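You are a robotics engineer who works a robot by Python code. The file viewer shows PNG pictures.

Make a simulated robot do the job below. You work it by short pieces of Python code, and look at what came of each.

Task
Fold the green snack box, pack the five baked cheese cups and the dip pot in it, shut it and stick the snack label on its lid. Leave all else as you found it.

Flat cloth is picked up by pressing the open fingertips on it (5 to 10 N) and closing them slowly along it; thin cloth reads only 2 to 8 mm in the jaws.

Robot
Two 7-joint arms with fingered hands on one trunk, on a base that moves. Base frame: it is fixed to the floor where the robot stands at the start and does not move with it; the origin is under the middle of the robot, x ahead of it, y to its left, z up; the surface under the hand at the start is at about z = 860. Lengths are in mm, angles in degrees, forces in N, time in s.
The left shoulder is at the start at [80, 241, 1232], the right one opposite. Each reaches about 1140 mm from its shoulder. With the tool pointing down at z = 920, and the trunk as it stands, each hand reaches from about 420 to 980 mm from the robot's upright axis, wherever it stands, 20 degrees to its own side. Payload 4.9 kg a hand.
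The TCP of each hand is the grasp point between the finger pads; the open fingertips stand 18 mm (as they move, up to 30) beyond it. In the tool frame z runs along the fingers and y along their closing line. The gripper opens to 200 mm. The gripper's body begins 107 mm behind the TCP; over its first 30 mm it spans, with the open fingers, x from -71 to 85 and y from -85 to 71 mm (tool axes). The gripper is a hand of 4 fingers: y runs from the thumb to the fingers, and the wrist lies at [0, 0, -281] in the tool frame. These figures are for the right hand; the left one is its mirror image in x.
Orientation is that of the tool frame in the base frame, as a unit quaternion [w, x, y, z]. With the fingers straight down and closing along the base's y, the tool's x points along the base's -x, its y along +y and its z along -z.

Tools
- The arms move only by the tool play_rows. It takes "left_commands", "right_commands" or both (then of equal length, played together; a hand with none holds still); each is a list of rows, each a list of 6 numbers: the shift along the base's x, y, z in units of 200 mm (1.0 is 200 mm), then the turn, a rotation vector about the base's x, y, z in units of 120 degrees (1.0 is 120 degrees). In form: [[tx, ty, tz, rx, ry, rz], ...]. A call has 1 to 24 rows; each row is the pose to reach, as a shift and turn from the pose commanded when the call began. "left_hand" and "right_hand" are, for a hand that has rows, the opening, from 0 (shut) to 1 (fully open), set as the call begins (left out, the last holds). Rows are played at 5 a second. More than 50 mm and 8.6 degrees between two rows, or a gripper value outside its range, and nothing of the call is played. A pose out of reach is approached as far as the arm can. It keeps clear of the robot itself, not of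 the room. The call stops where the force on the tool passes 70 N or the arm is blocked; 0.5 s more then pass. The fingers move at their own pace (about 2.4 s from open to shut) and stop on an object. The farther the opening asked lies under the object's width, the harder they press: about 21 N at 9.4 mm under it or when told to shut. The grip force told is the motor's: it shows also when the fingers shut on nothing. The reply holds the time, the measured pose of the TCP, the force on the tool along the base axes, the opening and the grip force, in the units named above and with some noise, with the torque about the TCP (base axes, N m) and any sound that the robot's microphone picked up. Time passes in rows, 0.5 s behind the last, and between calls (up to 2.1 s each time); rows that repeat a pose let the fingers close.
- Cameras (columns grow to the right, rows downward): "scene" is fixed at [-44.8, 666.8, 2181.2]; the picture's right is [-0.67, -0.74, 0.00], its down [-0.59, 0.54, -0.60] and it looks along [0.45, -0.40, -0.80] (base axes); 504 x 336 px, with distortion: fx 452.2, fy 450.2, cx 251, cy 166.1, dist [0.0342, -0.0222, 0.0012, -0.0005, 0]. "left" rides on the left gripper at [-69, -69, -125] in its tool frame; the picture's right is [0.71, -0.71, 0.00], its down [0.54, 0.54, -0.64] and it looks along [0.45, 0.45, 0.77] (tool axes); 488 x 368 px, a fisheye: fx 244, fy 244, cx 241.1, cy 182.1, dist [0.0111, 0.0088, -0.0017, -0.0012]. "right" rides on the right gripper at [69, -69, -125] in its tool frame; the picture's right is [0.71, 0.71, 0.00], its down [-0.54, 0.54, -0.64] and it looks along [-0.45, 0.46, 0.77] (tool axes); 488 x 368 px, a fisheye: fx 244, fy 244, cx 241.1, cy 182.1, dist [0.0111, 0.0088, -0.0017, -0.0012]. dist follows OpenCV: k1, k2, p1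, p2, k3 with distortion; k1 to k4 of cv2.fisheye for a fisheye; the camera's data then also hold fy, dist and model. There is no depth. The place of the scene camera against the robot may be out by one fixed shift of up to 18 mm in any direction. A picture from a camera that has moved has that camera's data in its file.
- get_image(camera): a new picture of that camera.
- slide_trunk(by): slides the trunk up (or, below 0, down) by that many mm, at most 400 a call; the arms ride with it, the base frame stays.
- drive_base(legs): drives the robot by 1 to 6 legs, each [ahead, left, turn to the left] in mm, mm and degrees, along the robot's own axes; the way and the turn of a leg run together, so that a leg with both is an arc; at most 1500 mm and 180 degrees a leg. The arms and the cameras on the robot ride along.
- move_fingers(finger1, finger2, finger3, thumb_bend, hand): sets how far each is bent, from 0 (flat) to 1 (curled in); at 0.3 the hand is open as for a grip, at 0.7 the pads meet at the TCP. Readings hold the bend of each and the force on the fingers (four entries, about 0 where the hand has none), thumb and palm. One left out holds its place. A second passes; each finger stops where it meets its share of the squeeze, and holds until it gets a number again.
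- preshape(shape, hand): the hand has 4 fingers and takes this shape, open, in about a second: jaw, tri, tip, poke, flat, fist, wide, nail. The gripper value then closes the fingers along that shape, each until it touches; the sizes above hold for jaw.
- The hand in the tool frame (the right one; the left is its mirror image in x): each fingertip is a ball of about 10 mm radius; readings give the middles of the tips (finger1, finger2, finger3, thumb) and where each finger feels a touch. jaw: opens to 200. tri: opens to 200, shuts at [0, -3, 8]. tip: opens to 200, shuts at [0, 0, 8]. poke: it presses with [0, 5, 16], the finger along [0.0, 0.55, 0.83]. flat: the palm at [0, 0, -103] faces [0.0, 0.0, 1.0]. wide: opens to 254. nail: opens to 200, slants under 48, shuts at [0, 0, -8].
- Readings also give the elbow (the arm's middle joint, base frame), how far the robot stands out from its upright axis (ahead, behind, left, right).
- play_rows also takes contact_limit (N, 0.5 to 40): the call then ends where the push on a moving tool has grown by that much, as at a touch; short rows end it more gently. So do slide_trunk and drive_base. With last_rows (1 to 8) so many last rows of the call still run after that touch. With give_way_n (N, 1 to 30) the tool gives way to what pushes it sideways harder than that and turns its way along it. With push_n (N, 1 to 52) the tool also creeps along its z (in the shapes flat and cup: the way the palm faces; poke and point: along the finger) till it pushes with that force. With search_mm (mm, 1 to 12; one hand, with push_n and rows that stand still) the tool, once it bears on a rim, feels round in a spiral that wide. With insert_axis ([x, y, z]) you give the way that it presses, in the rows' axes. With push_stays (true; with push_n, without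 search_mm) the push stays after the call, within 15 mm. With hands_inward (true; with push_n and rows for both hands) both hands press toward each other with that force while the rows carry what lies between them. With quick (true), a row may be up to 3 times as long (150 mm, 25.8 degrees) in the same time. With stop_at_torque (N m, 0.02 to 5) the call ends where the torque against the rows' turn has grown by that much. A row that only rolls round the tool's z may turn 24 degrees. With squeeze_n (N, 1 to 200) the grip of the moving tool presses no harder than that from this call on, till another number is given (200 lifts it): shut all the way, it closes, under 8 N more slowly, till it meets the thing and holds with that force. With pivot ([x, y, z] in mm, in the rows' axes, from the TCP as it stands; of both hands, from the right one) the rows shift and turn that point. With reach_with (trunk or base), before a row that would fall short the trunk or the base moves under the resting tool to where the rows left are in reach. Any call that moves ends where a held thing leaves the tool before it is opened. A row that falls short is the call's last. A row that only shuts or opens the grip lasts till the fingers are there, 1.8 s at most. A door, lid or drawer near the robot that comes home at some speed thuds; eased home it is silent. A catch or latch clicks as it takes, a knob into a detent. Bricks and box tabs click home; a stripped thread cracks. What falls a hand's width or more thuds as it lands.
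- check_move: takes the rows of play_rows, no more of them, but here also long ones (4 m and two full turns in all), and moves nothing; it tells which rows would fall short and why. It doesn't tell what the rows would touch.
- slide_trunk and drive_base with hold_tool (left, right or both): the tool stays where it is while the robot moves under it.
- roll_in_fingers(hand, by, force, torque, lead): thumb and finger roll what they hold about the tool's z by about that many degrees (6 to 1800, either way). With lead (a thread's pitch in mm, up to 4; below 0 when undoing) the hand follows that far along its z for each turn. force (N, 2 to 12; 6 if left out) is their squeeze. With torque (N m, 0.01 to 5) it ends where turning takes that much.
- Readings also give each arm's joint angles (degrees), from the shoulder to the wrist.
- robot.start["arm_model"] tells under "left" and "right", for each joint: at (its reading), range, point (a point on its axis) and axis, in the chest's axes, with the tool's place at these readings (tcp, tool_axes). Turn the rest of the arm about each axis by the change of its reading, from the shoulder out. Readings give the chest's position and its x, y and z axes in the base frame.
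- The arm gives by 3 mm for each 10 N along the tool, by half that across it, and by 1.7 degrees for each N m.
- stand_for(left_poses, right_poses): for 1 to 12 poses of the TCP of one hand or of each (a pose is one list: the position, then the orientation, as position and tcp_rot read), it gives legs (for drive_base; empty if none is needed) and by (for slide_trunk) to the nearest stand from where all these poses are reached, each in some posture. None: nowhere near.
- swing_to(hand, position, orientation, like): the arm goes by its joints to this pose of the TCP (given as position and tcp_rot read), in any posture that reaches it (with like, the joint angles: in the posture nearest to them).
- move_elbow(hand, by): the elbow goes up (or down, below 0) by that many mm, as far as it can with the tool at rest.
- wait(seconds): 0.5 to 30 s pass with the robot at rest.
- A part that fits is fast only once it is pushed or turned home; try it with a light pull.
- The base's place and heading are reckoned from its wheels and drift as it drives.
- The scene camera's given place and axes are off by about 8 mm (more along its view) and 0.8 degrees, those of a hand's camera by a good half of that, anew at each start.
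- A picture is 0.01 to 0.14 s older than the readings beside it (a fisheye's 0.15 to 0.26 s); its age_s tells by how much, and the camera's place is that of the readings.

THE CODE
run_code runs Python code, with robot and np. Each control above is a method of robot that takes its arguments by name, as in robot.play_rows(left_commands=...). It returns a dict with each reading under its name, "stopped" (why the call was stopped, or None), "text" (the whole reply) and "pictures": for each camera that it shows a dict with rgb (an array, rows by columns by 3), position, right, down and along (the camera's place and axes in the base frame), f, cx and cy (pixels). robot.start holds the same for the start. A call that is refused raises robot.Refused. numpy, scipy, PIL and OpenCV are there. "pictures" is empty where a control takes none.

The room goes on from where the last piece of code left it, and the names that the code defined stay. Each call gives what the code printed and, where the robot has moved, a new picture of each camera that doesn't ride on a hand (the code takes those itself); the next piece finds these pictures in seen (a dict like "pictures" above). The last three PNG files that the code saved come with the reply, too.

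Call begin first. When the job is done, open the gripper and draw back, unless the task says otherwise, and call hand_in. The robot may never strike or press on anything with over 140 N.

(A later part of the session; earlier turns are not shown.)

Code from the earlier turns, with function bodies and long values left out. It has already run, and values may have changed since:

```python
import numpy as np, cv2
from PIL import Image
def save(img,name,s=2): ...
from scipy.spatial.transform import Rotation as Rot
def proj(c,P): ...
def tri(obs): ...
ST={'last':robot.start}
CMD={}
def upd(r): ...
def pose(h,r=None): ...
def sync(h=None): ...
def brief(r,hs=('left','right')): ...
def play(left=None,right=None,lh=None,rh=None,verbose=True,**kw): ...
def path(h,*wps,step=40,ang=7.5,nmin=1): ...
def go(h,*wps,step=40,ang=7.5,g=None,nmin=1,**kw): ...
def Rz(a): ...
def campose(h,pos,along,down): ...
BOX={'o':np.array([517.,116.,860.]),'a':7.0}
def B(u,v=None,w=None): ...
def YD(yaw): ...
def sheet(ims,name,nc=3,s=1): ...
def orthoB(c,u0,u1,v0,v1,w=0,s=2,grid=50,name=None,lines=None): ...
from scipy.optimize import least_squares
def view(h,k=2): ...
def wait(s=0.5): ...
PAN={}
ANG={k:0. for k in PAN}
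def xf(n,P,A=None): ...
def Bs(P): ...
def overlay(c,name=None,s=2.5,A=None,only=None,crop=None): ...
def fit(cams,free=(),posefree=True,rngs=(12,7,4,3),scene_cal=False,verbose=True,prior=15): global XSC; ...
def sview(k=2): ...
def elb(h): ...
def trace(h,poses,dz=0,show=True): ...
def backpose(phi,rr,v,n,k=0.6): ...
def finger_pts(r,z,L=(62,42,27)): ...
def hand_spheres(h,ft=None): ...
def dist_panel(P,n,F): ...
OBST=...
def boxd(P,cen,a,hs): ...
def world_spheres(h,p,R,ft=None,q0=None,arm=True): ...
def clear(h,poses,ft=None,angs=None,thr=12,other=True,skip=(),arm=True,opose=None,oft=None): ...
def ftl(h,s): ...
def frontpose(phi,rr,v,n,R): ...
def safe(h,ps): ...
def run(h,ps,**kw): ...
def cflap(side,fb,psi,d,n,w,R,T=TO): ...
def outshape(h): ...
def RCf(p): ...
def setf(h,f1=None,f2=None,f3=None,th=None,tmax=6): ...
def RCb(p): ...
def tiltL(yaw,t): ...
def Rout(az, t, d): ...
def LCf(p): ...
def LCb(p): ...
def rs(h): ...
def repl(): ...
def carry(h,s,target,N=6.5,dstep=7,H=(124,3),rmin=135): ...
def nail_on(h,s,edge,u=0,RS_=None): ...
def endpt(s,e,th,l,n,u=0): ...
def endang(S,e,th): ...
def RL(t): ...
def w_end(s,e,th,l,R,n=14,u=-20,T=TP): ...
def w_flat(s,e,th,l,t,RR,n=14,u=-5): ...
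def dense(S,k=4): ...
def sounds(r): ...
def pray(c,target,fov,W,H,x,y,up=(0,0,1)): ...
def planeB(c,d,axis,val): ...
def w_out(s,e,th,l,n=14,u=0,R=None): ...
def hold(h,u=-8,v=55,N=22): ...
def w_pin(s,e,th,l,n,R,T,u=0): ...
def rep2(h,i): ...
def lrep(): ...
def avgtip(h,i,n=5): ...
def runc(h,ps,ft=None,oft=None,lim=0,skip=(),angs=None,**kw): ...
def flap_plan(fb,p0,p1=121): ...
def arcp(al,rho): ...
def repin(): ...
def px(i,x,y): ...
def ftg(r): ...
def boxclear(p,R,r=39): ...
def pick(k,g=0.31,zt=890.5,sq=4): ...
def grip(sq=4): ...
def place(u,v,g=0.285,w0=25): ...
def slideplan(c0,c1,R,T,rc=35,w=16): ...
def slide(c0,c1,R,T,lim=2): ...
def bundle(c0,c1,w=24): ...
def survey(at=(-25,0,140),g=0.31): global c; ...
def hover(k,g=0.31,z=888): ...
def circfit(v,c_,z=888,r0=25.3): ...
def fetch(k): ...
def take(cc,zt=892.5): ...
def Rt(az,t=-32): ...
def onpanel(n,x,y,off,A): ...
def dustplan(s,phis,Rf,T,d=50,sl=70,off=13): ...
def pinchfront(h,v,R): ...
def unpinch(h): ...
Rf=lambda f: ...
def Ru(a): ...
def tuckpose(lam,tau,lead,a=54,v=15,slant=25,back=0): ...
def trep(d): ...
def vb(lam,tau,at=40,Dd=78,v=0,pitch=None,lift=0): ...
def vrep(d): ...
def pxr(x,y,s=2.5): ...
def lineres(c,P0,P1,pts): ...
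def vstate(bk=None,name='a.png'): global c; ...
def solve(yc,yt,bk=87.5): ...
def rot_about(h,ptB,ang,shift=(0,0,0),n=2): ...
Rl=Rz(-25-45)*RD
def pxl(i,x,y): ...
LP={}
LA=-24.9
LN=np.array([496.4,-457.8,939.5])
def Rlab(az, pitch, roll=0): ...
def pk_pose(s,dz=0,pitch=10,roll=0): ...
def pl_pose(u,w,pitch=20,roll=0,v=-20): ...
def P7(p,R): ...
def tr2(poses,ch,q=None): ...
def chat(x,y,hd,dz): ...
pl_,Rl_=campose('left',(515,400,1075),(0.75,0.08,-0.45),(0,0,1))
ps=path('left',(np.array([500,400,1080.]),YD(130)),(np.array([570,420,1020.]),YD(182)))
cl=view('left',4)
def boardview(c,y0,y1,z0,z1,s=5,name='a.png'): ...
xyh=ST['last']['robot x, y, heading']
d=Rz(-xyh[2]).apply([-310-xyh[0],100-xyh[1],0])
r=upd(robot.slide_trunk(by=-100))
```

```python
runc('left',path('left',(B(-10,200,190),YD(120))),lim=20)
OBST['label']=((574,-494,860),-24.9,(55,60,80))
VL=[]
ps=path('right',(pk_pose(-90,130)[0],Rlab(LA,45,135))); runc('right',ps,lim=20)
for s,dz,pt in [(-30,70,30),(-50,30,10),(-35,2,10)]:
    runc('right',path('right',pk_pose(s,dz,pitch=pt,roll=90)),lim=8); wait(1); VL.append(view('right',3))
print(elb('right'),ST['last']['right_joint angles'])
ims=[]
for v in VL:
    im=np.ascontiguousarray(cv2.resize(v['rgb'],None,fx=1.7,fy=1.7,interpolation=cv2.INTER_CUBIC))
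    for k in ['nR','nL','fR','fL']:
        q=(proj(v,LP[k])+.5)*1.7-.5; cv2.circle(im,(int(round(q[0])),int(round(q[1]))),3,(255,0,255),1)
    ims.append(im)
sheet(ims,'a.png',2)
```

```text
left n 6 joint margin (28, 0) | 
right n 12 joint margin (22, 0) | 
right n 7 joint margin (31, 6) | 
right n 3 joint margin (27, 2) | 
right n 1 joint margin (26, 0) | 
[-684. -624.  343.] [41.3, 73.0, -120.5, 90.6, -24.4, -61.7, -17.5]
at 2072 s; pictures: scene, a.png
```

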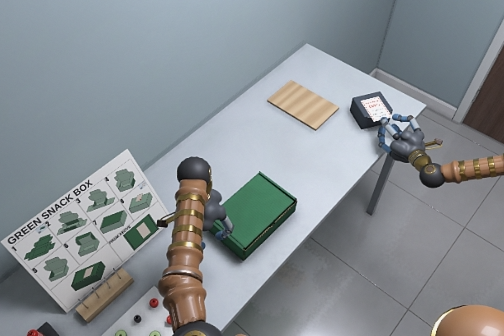

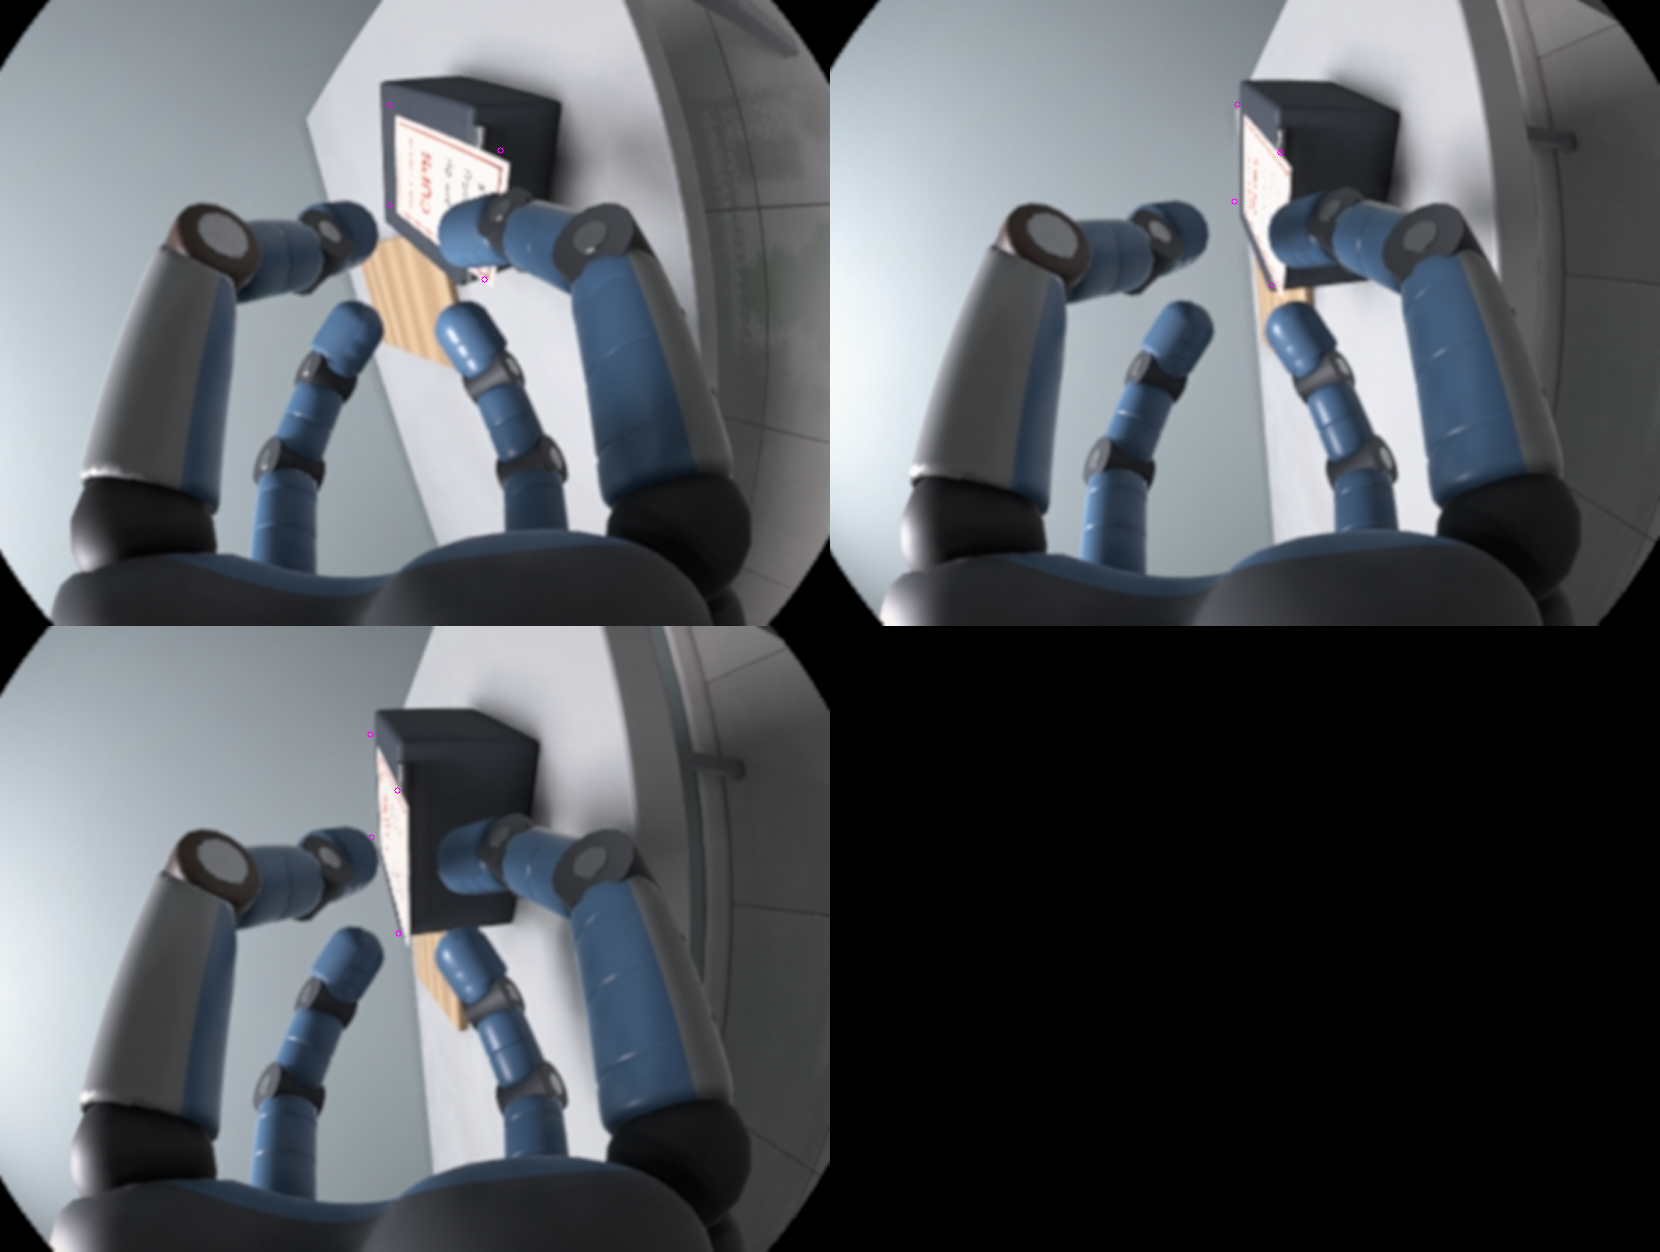

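```python
ims=[]
for v in VL:
    im=np.ascontiguousarray(cv2.resize(v['rgb'][55:200,210:310],None,fx=5.5,fy=5.5,interpolation=cv2.INTER_CUBIC)); ims.append(im)
sheet(ims,'a.png',3)
```

```text
at 2072 s; pictures: a.png
```

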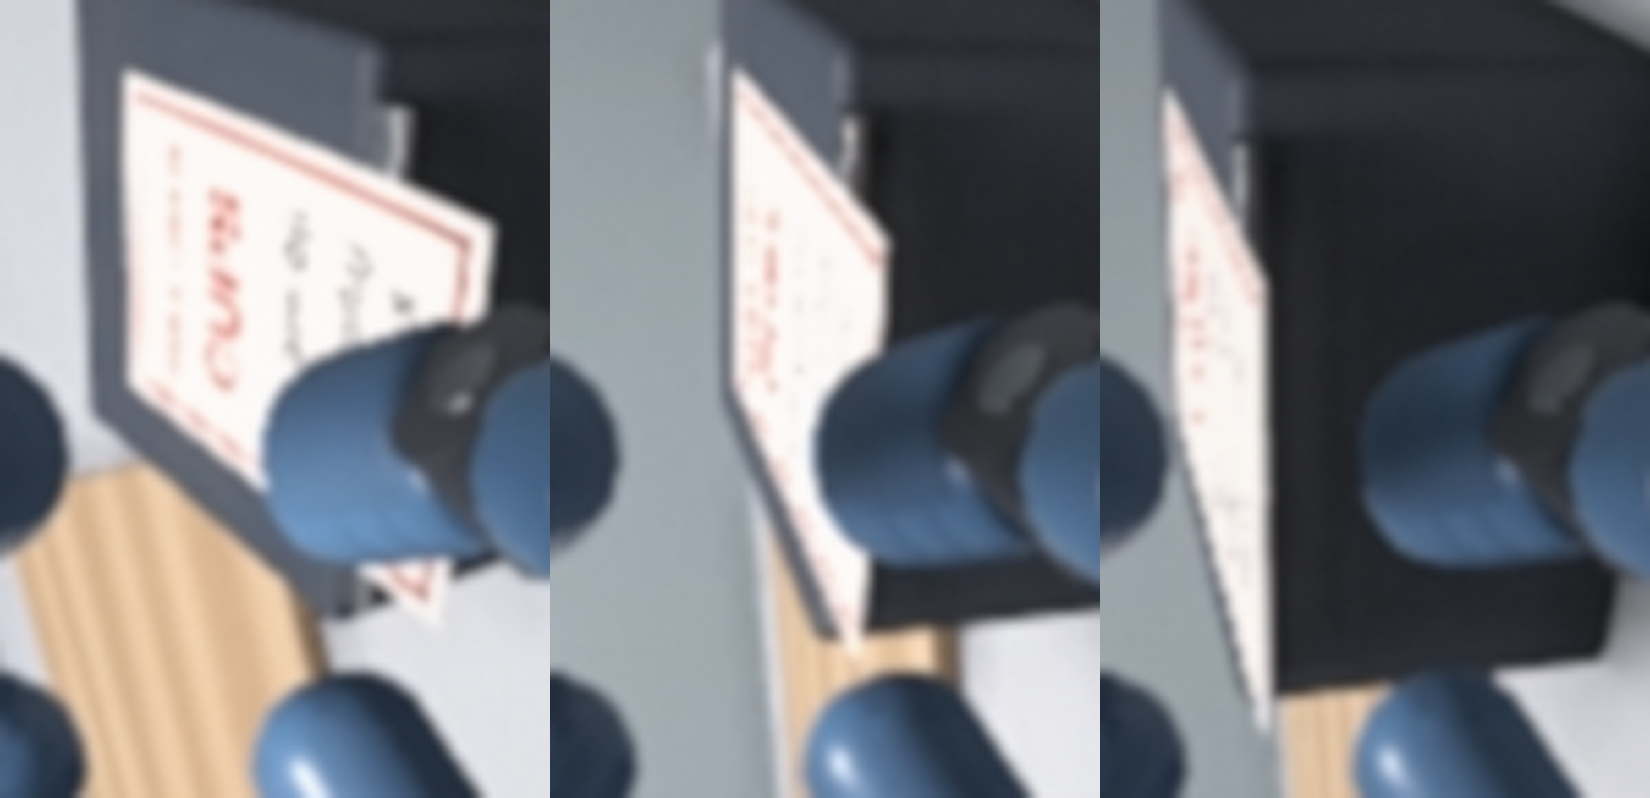

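```python
def pz(i,x,y): return (i,210+(x-550*i+.5)/5.5-.5,55+(y+.5)/5.5-.5)
OZ=[('fR',pz(0,125,69)),('nR',pz(0,497,225)),('fL',pz(0,127,386)),('nL',pz(0,441,626)),('fR',pz(1,733,66)),('nR',pz(1,890,239)),('fL',pz(1,732,384)),('nL',pz(1,858,660)),('fR',pz(2,1165,88)),('nR',pz(2,1268,280)),('nL',pz(2,1268,735))]
LC={'nR':(0,-37.6),'nL':(0,37.6),'fR':(111.5,-37.6),'fL':(111.5,37.6)}
def lp(x,k): return x[:3]+Rz(x[3]).apply([LC[k][0]*x[5],LC[k][1]*x[5],x[4]*LC[k][0]/111.5])
def res(x): return np.r_[np.concatenate([proj(VL[i],lp(x,k))-[u,v] for k,(i,u,v) in OZ]),(x[5]-1)*60]
s=least_squares(res,np.r_[LN,LA,0,1]); print(s.x.round(2),np.abs(s.fun).max().round(2))
for k in ['nR','nL','fR']: print(k,tri([(VL[i],u,v) for kk,(i,u,v) in OZ if kk==k])[0].round(1))
print([pose('right')[0]])
```

```text
[ 496.2  -450.45  934.65  -24.42    1.12    1.01] 1.2
nR [ 480.  -485.   934.5]
nL [ 511.7 -416.2  935.2]
fR [ 583.6 -531.8  935.3]
[array([ 459.6, -440.8,  941. ])]
at 2072 s; pictures: none, as the robot has not moved
```

```python
LN=np.array([496.2,-450.5,934.8]); LA=-24.4; el=Rz(LA).apply([1,0,0])
go('right',pk_pose(-30,0,pitch=8,roll=90),verbose=False); rs('right')
e=pk_pose(-30,0,pitch=8,roll=90)[0]-CMD['right'][0]; print(e)
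r=go('right',pk_pose(11,0,pitch=8,roll=90),step=4,contact_limit=2.5,verbose=False); print(r['stopped'],r.get('right_touch'))
wait(1); ps_=[pose('right',wait(.5))[0] for k in range(4)]; print(np.mean(ps_,0)-pk_pose(11,0,pitch=8,roll=90)[0])
c=view('right',3); save(c['rgb'][40:260,120:370],'a.png',5)
```

```text
[-0.83507742  1.8658059  -1.03661519]
None None
[-0.10295267  1.67147572 -1.71338481]
at 2080 s; pictures: scene, a.png
```

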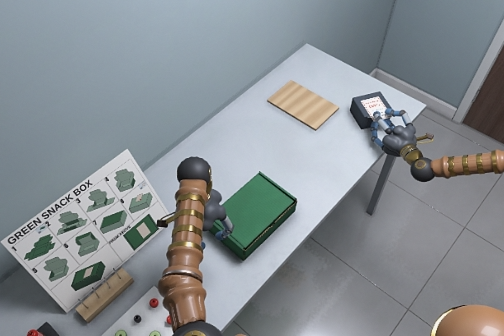

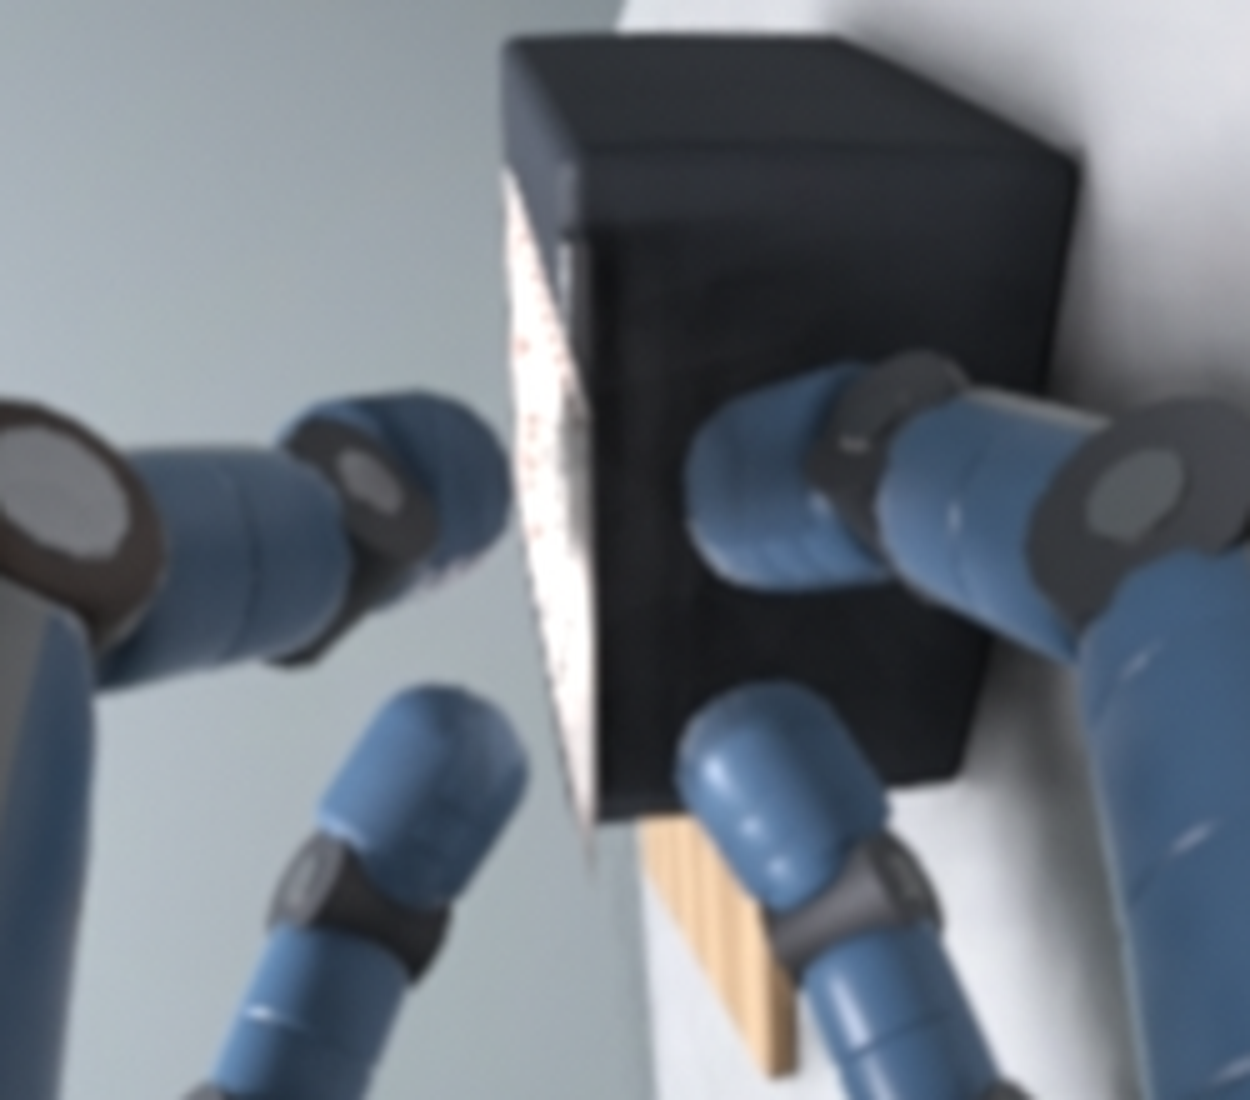

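```python
cr=view('right'); cl=view('left'); cs=sview()
Image.fromarray(cv2.resize(cr['rgb'],None,fx=2.5,fy=2.5,interpolation=cv2.INTER_CUBIC)).save('a.png')
Image.fromarray(cv2.resize(cl['rgb'],None,fx=2.5,fy=2.5,interpolation=cv2.INTER_CUBIC)).save('b.png')
Image.fromarray(cv2.resize(cs['rgb'],None,fx=2.5,fy=2.5,interpolation=cv2.INTER_CUBIC)).save('c.png')
print(ST['last']['text'])
```

```text
time: 2081.0
left_position: [507.9, 371.4, 1047.1]
left_tcp_rot: [-0.002, 0.886, -0.464, -0.001]
left_wrist_force: [-0.5, 0.2, 1.0]
left_mean force: [0.44, -0.22, -0.09]
left_moment: [0.01, -0.01, 0.03]
left_grip_width: 61.2
left_gripper_force: 0.1
left_shape: jaw
left_bend: [0.58, 0.58, 0.58, 0.58]
left_finger forces: [0.0, 0.0, 0.1, 0.0, 0.0, 0.1]
left_fingertips: [[-40.2, -0.4, 8.1], [1.2, 40.3, 8.4], [38.5, 0.0, 8.6], [-0.5, -40.8, 7.6]]
left_joint angles: [71.3, 90.5, -93.3, 91.7, -89.8, 86.5, 76.3]
left_elbow: [169.0, 614.0, 1356.9]
right_position: [498.9, -450.1, 934.2]
right_tcp_rot: [0.538, -0.133, 0.743, -0.374]
right_wrist_force: [-0.9, -0.6, -0.3]
right_mean force: [-0.07, 0.08, -0.02]
right_moment: [-0.03, 0.07, -0.01]
right_grip_width: 39.6
right_gripper_force: 0.0
right_shape: jaw
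right_bend: [0.62, 0.62, 0.62, 0.62]
right_finger forces: [0.0, 0.0, 0.0, 0.1, 0.0, 0.0]
right_fingertips: [[29.2, 0.0, 8.9], [0.4, 30.1, 8.6], [-28.9, 0.3, 8.7], [0.6, -30.2, 8.8]]
right_joint angles: [37.1, 71.5, -119.1, 81.3, -26.9, -57.7, -14.0]
right_elbow: [-73.6, -487.9, 1193.4]
trunk travel left (down, up): [-373.0, 467.0]
robot x, y, heading: [-315.9, 102.5, -21.3]
stands out: [983.0, 300.0, 725.0, 550.0]
chest position: [-308.1, 100.1, 1356.7]
chest axes: [[0.9326, -0.3609, -0.0049], [0.3609, 0.9326, -0.0013], [0.005, -0.0006, 1.0]]
at 2081 s; pictures: scene, a.png, b.png, c.png
```

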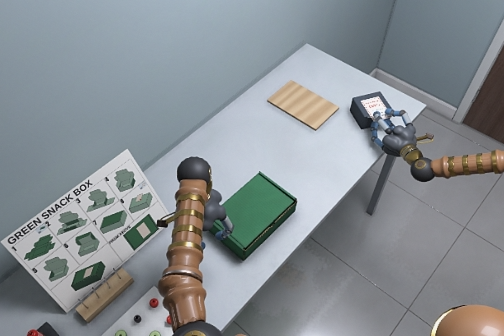

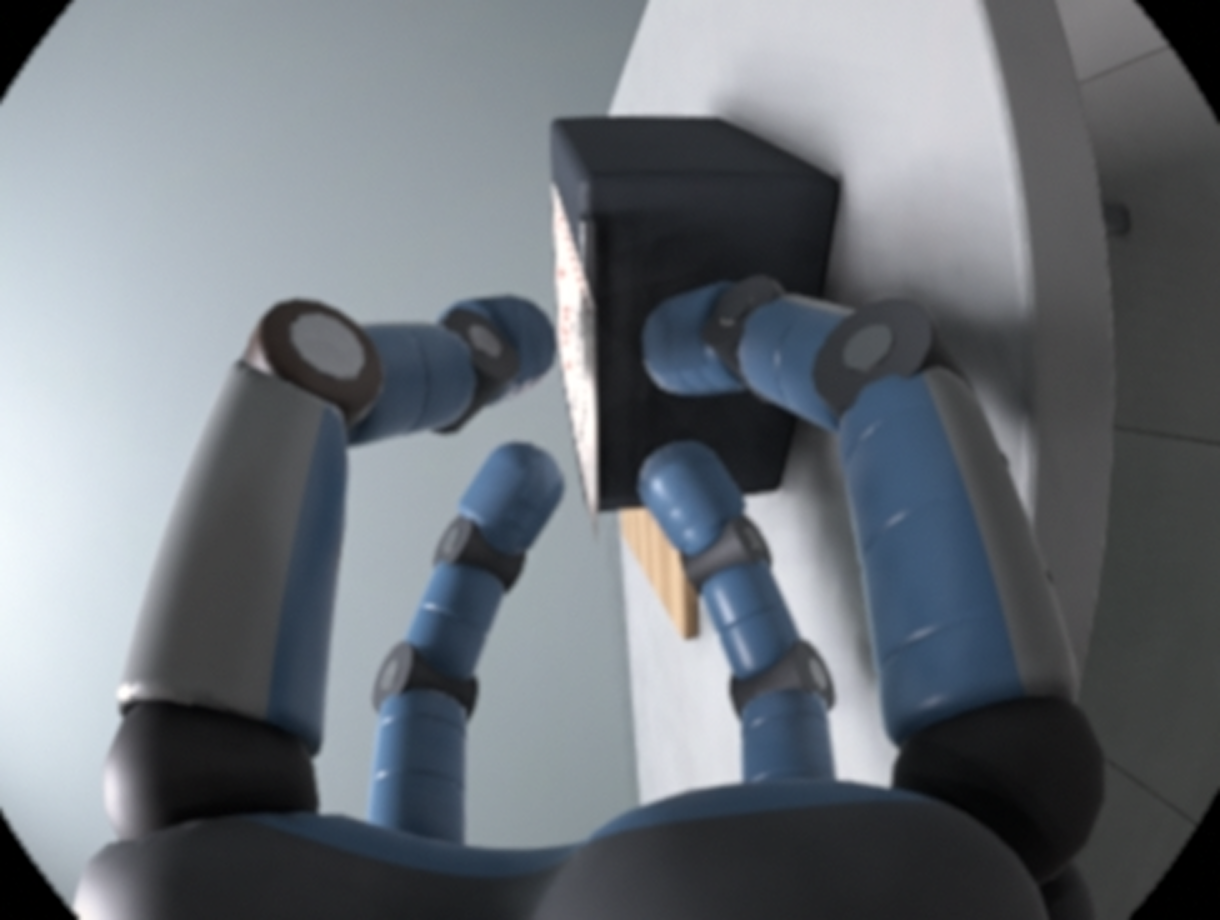

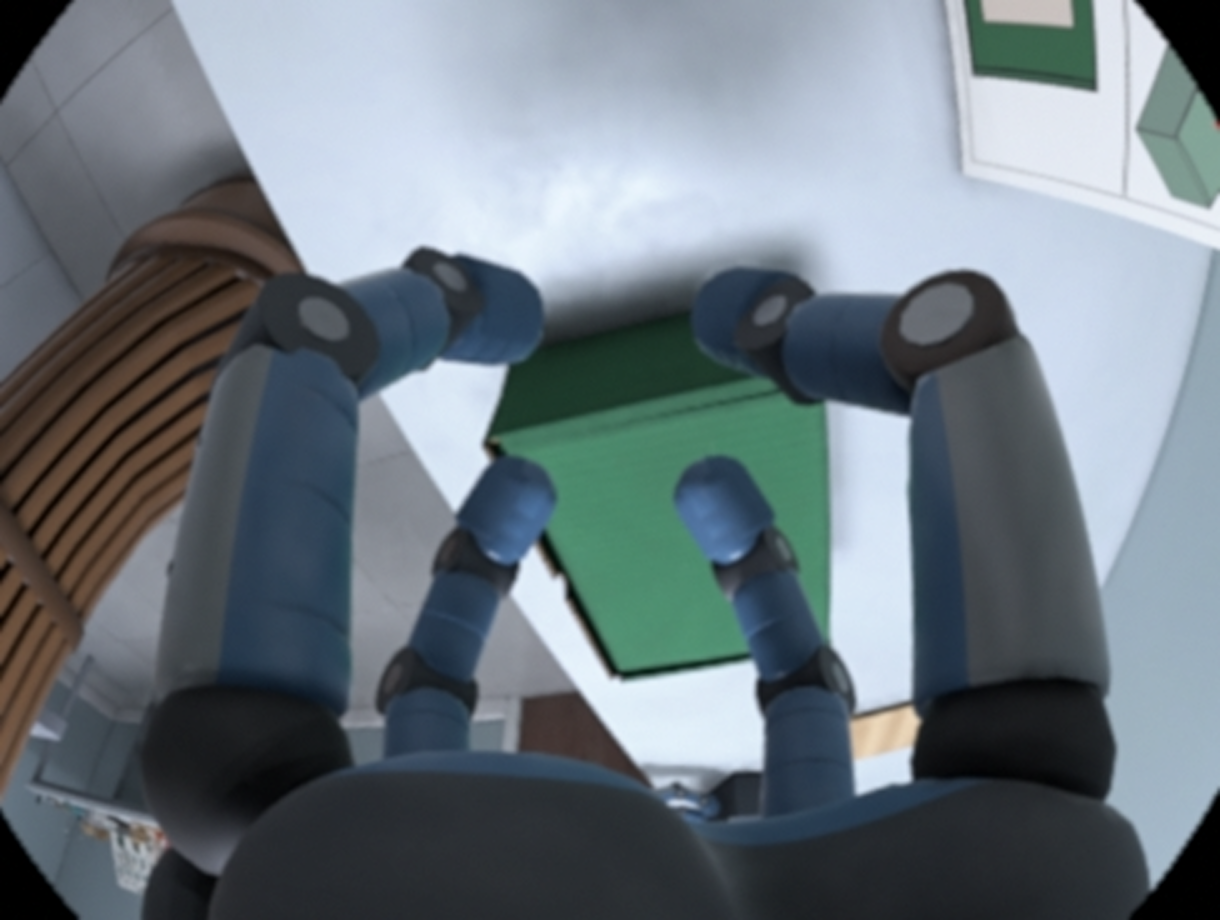

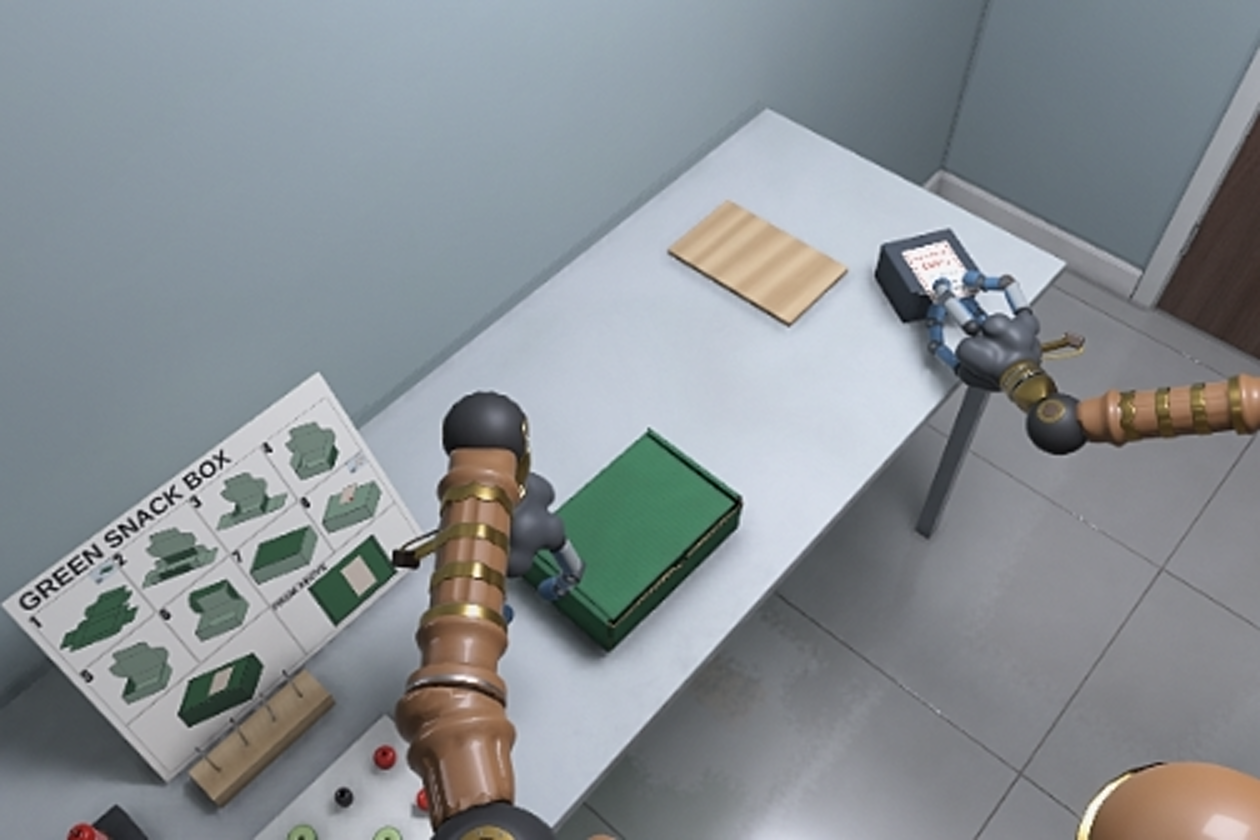

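```python
cs0=cs; cr0=cr
r=play(right=[CMD['right']]*3,rh=0.1,squeeze_n=8,verbose=False)
def rr(r=None):
    r=r or ST['last']
    print({k[6:]:r.get(k) for k in ['right_position','right_mean force','right_moment','right_grip_width','right_gripper_force','right_finger forces','right_fingertips','right_touch']}, r['stopped'], sounds(r))
rr(r)
cr=view('right'); save(cr['rgb'],'a.png',2.5); rr()
```

```text
{'position': [498.9, -450.1, 934.1], 'mean force': [-0.06, -0.08, -0.09], 'moment': [-0.03, 0.01, -0.01], 'grip_width': 19.6, 'gripper_force': 0.1, 'finger forces': [0.0, 0.0, 0.0, 0.0, 0.1, 0.0], 'fingertips': [[19.3, -0.2, 7.4], [0.4, 20.3, 7.5], [-19.7, 0.2, 8.2], [0.3, -19.3, 8.0]], 'touch': None} None []
{'position': [498.9, -450.1, 934.2], 'mean force': [-0.29, 0.04, -0.26], 'moment': [0.01, 0.0, 0.01], 'grip_width': 19.5, 'gripper_force': 0.0, 'finger forces': [0.0, 0.1, 0.1, 0.1, 0.0, 0.1], 'fingertips': [[19.3, -0.2, 7.4], [0.4, 20.3, 7.5], [-19.7, 0.2, 8.2], [0.3, -19.3, 8.0]], 'touch': None} None []
at 2083 s; pictures: scene, a.png
```

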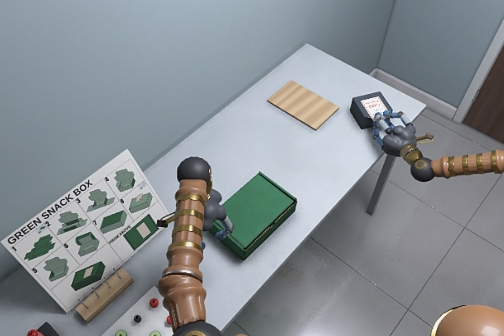

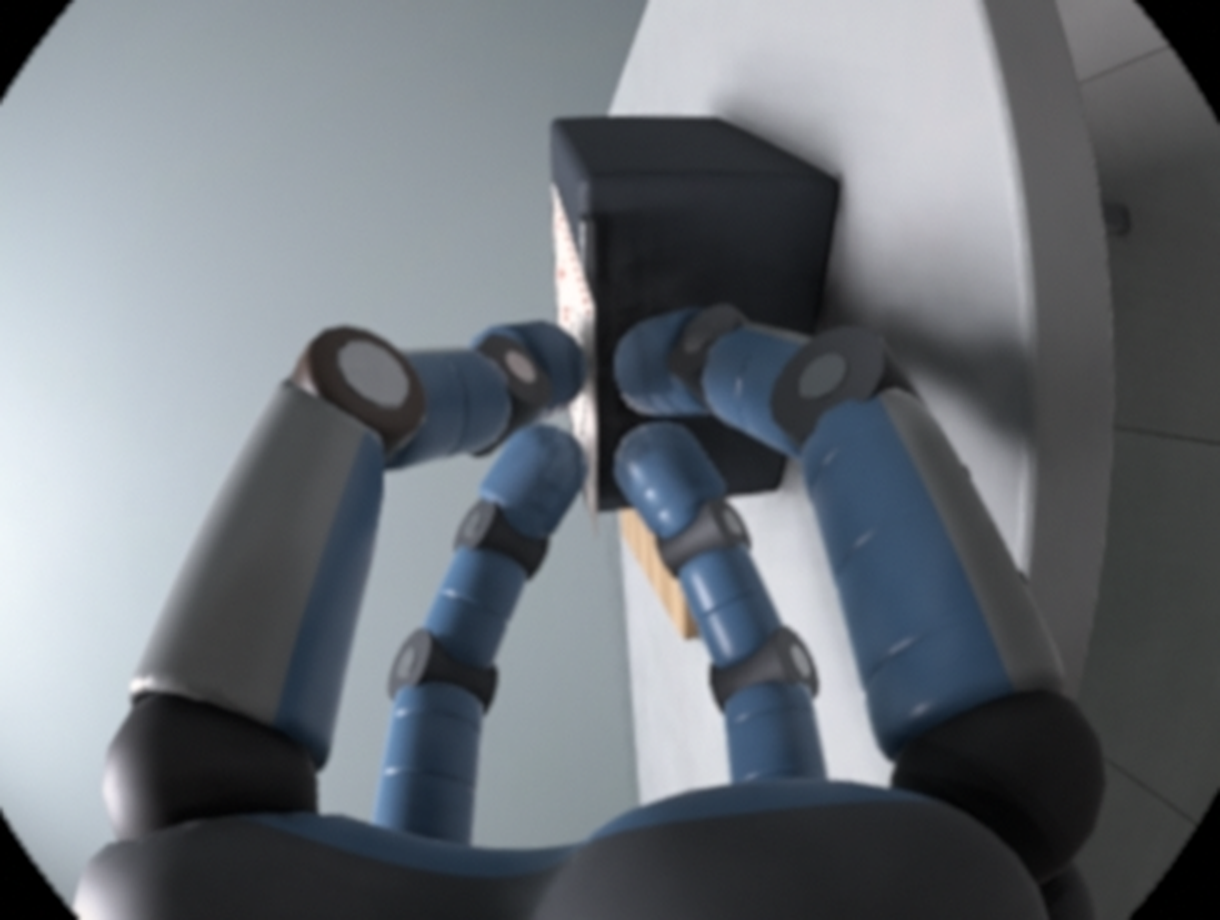

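```python
print(BOX, ANG)
cl1=view('left')
overlay(cl1,'a.png')
print({k:np.round(v['poly'],1).tolist() for k,v in PAN.items() if k in ('lid',)})
print(xf('lid',PAN['lid']['poly'],None))
```

```text
{'o': array([532.43969754, 170.28073645, 860.        ]), 'a': np.float64(4.760079868986597)} {'base': 0.0, 'back': 87.5, 'front': np.float64(89.50046292296412), 'lid': 93.5, 'tuck': 86, 'cbL': 90, 'cfL': 90, 'dL': 90, 'eL': 90, 'sL': 90, 'iL': 90, 'cbR': 90, 'cfR': 90, 'dR': 90, 'eR': 90, 'sR': 90, 'iR': 90}
{'lid': [[159.5, -112.0, 0.0], [159.5, 112.0, 0.0], [319.0, 112.0, 0.0], [319.0, -112.0, 0.0]]}
[[  84.90231221 -112.           80.42576128]
 [  84.90231221  112.           80.42576128]
 [ -74.57339516  112.           77.64210246]
 [ -74.57339516 -112.           77.64210246]]
at 2083 s; pictures: scene, a.png
```

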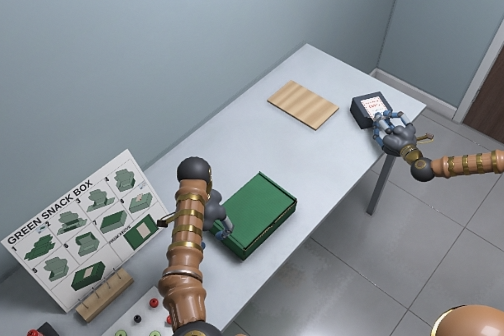

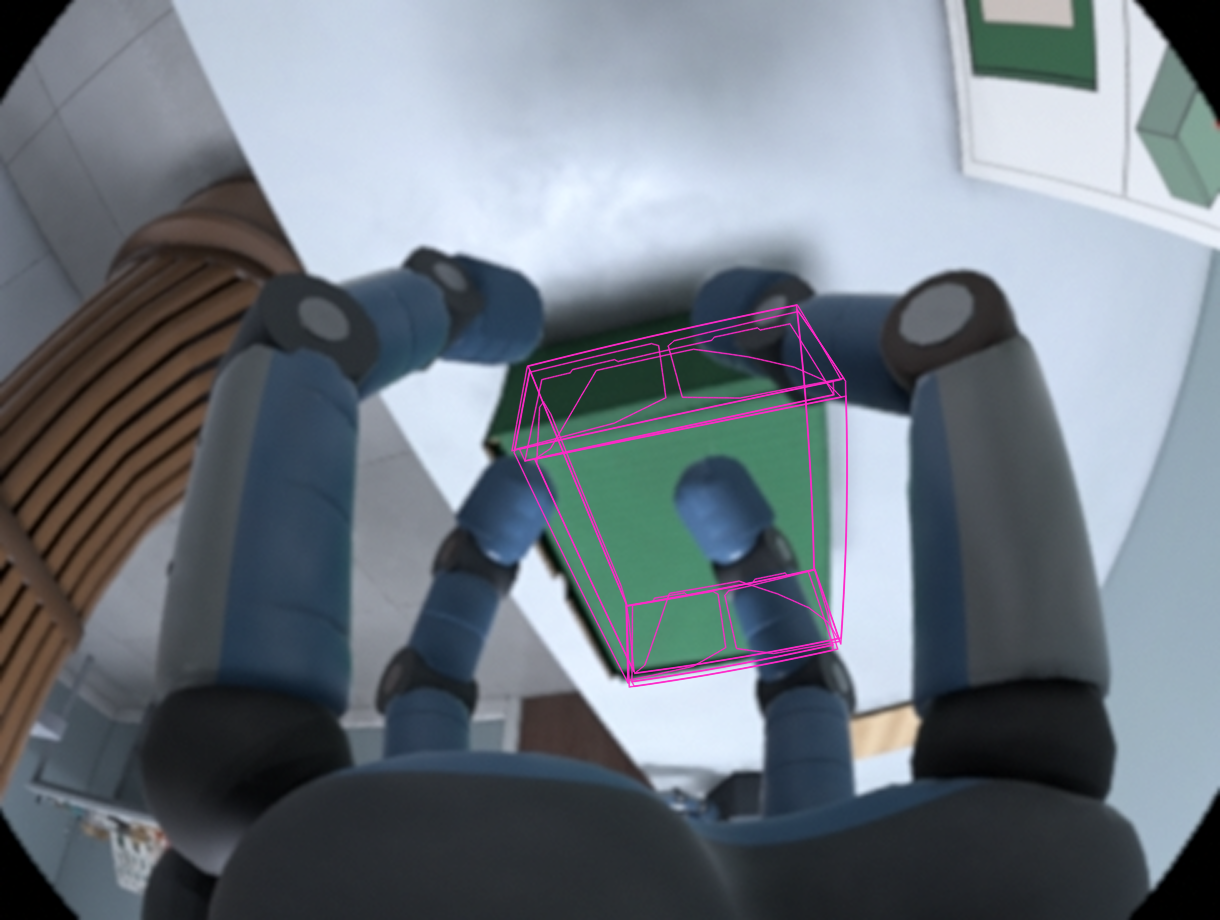

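```python
rs('left')
vs=[]
for p,yaw in [(B(-10,170,220),120),(B(-10,70,220),120),(B(-20,0,210),100)]:
    ps=path('left',(p,YD(yaw)),step=25,ang=5)
    run('left',ps,lh=0.8)
    wait(0.5)
    vs.append(view('left'))
fit(vs,(),rngs=(14,8,4,3))
sheet([overlay(c,s=1.6,only=['lid','front','eL','eR','sL','sR']) for c in vs],'a.png',2)
rr()
```

```text
box [521.5 179.8 860. ] 5.15 {} med res 0.76 {'cfL': 11, 'cfR': 1, 'base': 46, 'front': 109, 'eR': 64, 'eL': 96, 'cbL': 11, 'back': 99, 'lid': 81, 'sR': 61, 'cbR': 2, 'sL': 9}
{'position': [498.8, -450.5, 934.0], 'mean force': [-0.24, -0.08, 0.0], 'moment': [0.0, 0.01, 0.01], 'grip_width': 19.5, 'gripper_force': 0.1, 'finger forces': [0.1, 0.1, 0.1, 0.1, 0.0, 0.0], 'fingertips': [[19.3, -0.2, 7.4], [0.4, 20.3, 7.5], [-19.7, 0.2, 8.2], [0.3, -19.3, 8.0]], 'touch': None} None []
at 2092 s; pictures: scene, a.png
```

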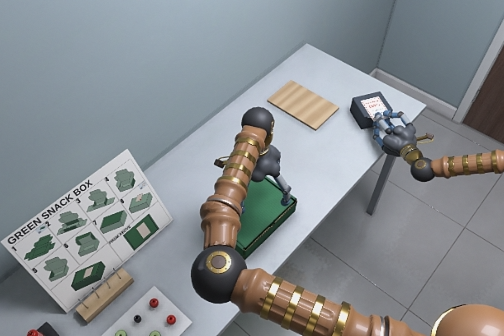

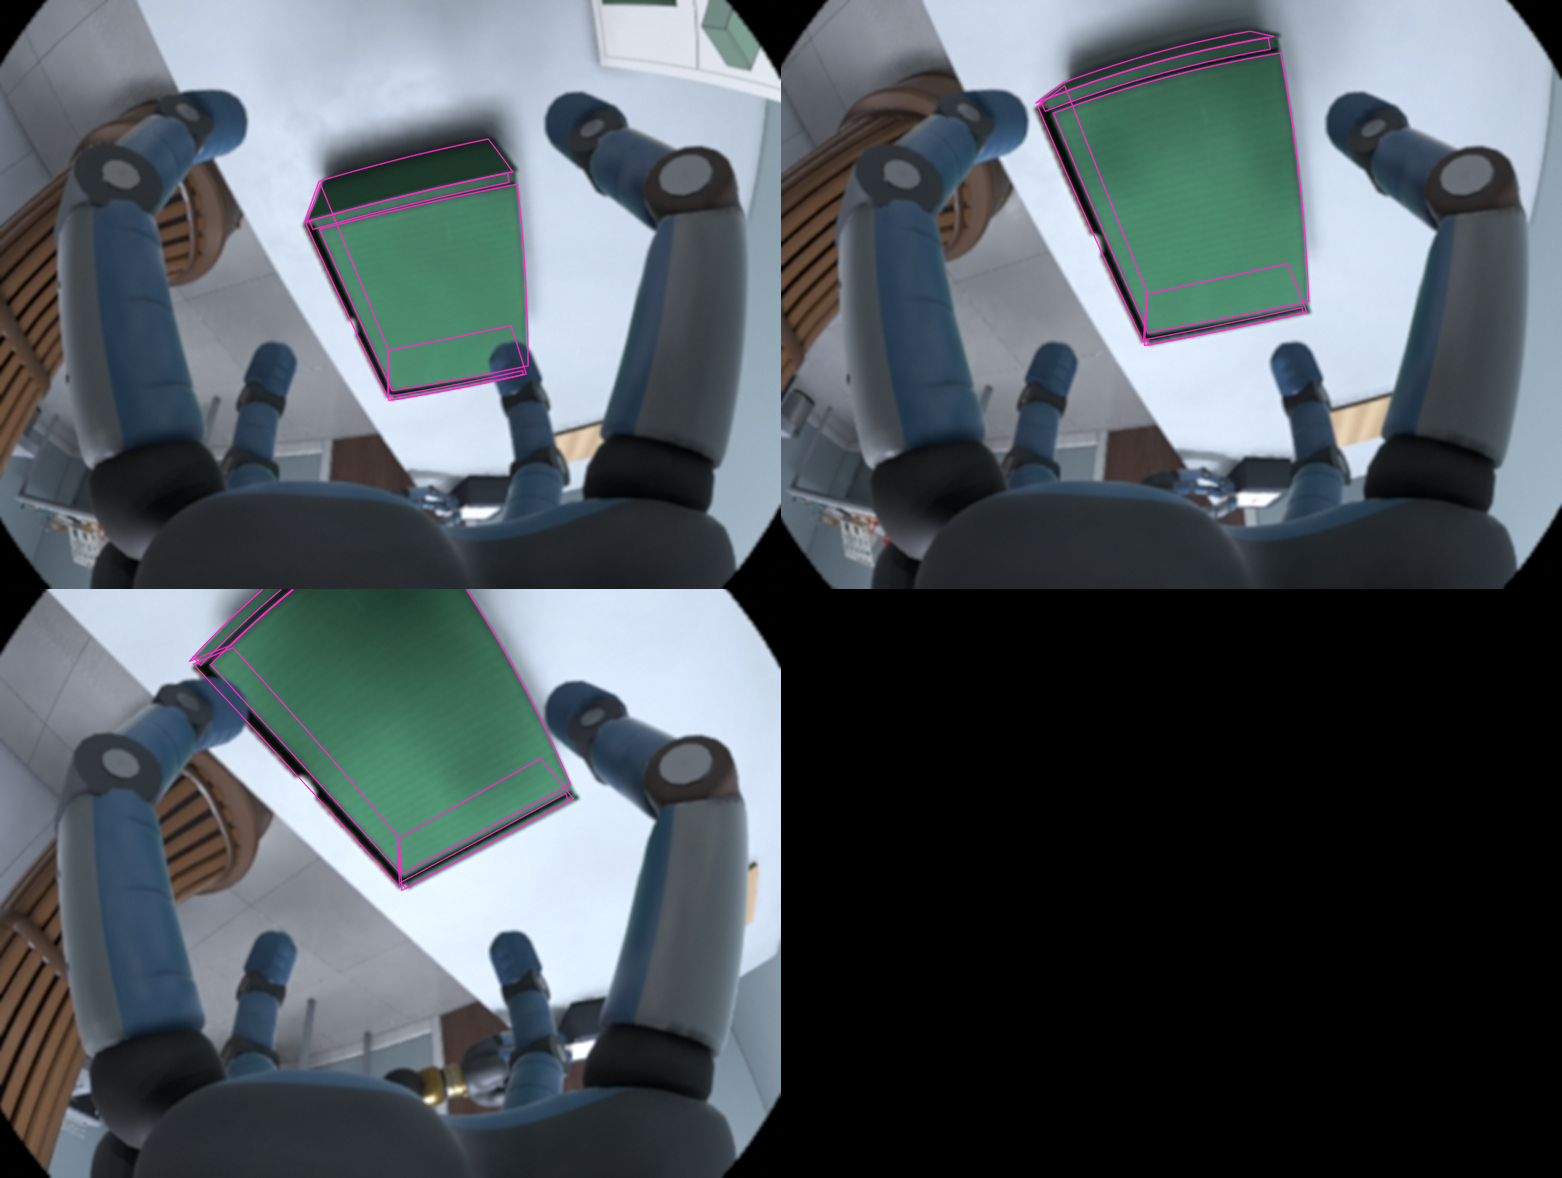

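```python
sheet([orthoB(c,-110,110,-150,150,w=80,s=2.5,grid=20) for c in vs],'b.png',2)
run('left',path('left',(B(-10,70,220),YD(120)),(B(0,210,190),YD(120)),step=25,ang=5))
r=play(right=[CMD['right']]*6,rh=0.0,squeeze_n=8,verbose=False); rr(r)
cr=view('right'); save(cr['rgb'],'a.png',2.5); rr()
```

```text
{'position': [500.1, -451.3, 934.0], 'mean force': [0.87, 0.07, 1.1], 'moment': [0.0, 0.01, 0.02], 'grip_width': 9.6, 'gripper_force': 7.6, 'finger forces': [0.0, 0.1, 6.4, 0.0, 4.4, 0.1], 'fingertips': [[9.2, -1.4, 8.6], [-1.5, 8.5, 7.5], [-13.2, -2.3, 8.8], [0.5, -14.3, 6.0]], 'touch': [None, None, [-6.2, 2.7, 8.8], [3.4, -8.7, 7.3]]} None []
{'position': [500.2, -451.3, 934.0], 'mean force': [2.58, -0.81, 1.9], 'moment': [0.0, -0.04, 0.0], 'grip_width': 10.0, 'gripper_force': 8.2, 'finger forces': [0.0, 0.1, 6.4, 0.1, 4.4, 0.0], 'fingertips': [[9.2, -1.4, 8.6], [-0.4, 10.2, 7.9], [-13.2, -2.3, 8.8], [0.5, -14.3, 6.0]], 'touch': [None, None, [-7.5, 2.5, 7.4], [3.9, -9.2, 7.1]]} None []
at 2097 s; pictures: scene, b.png, a.png
```

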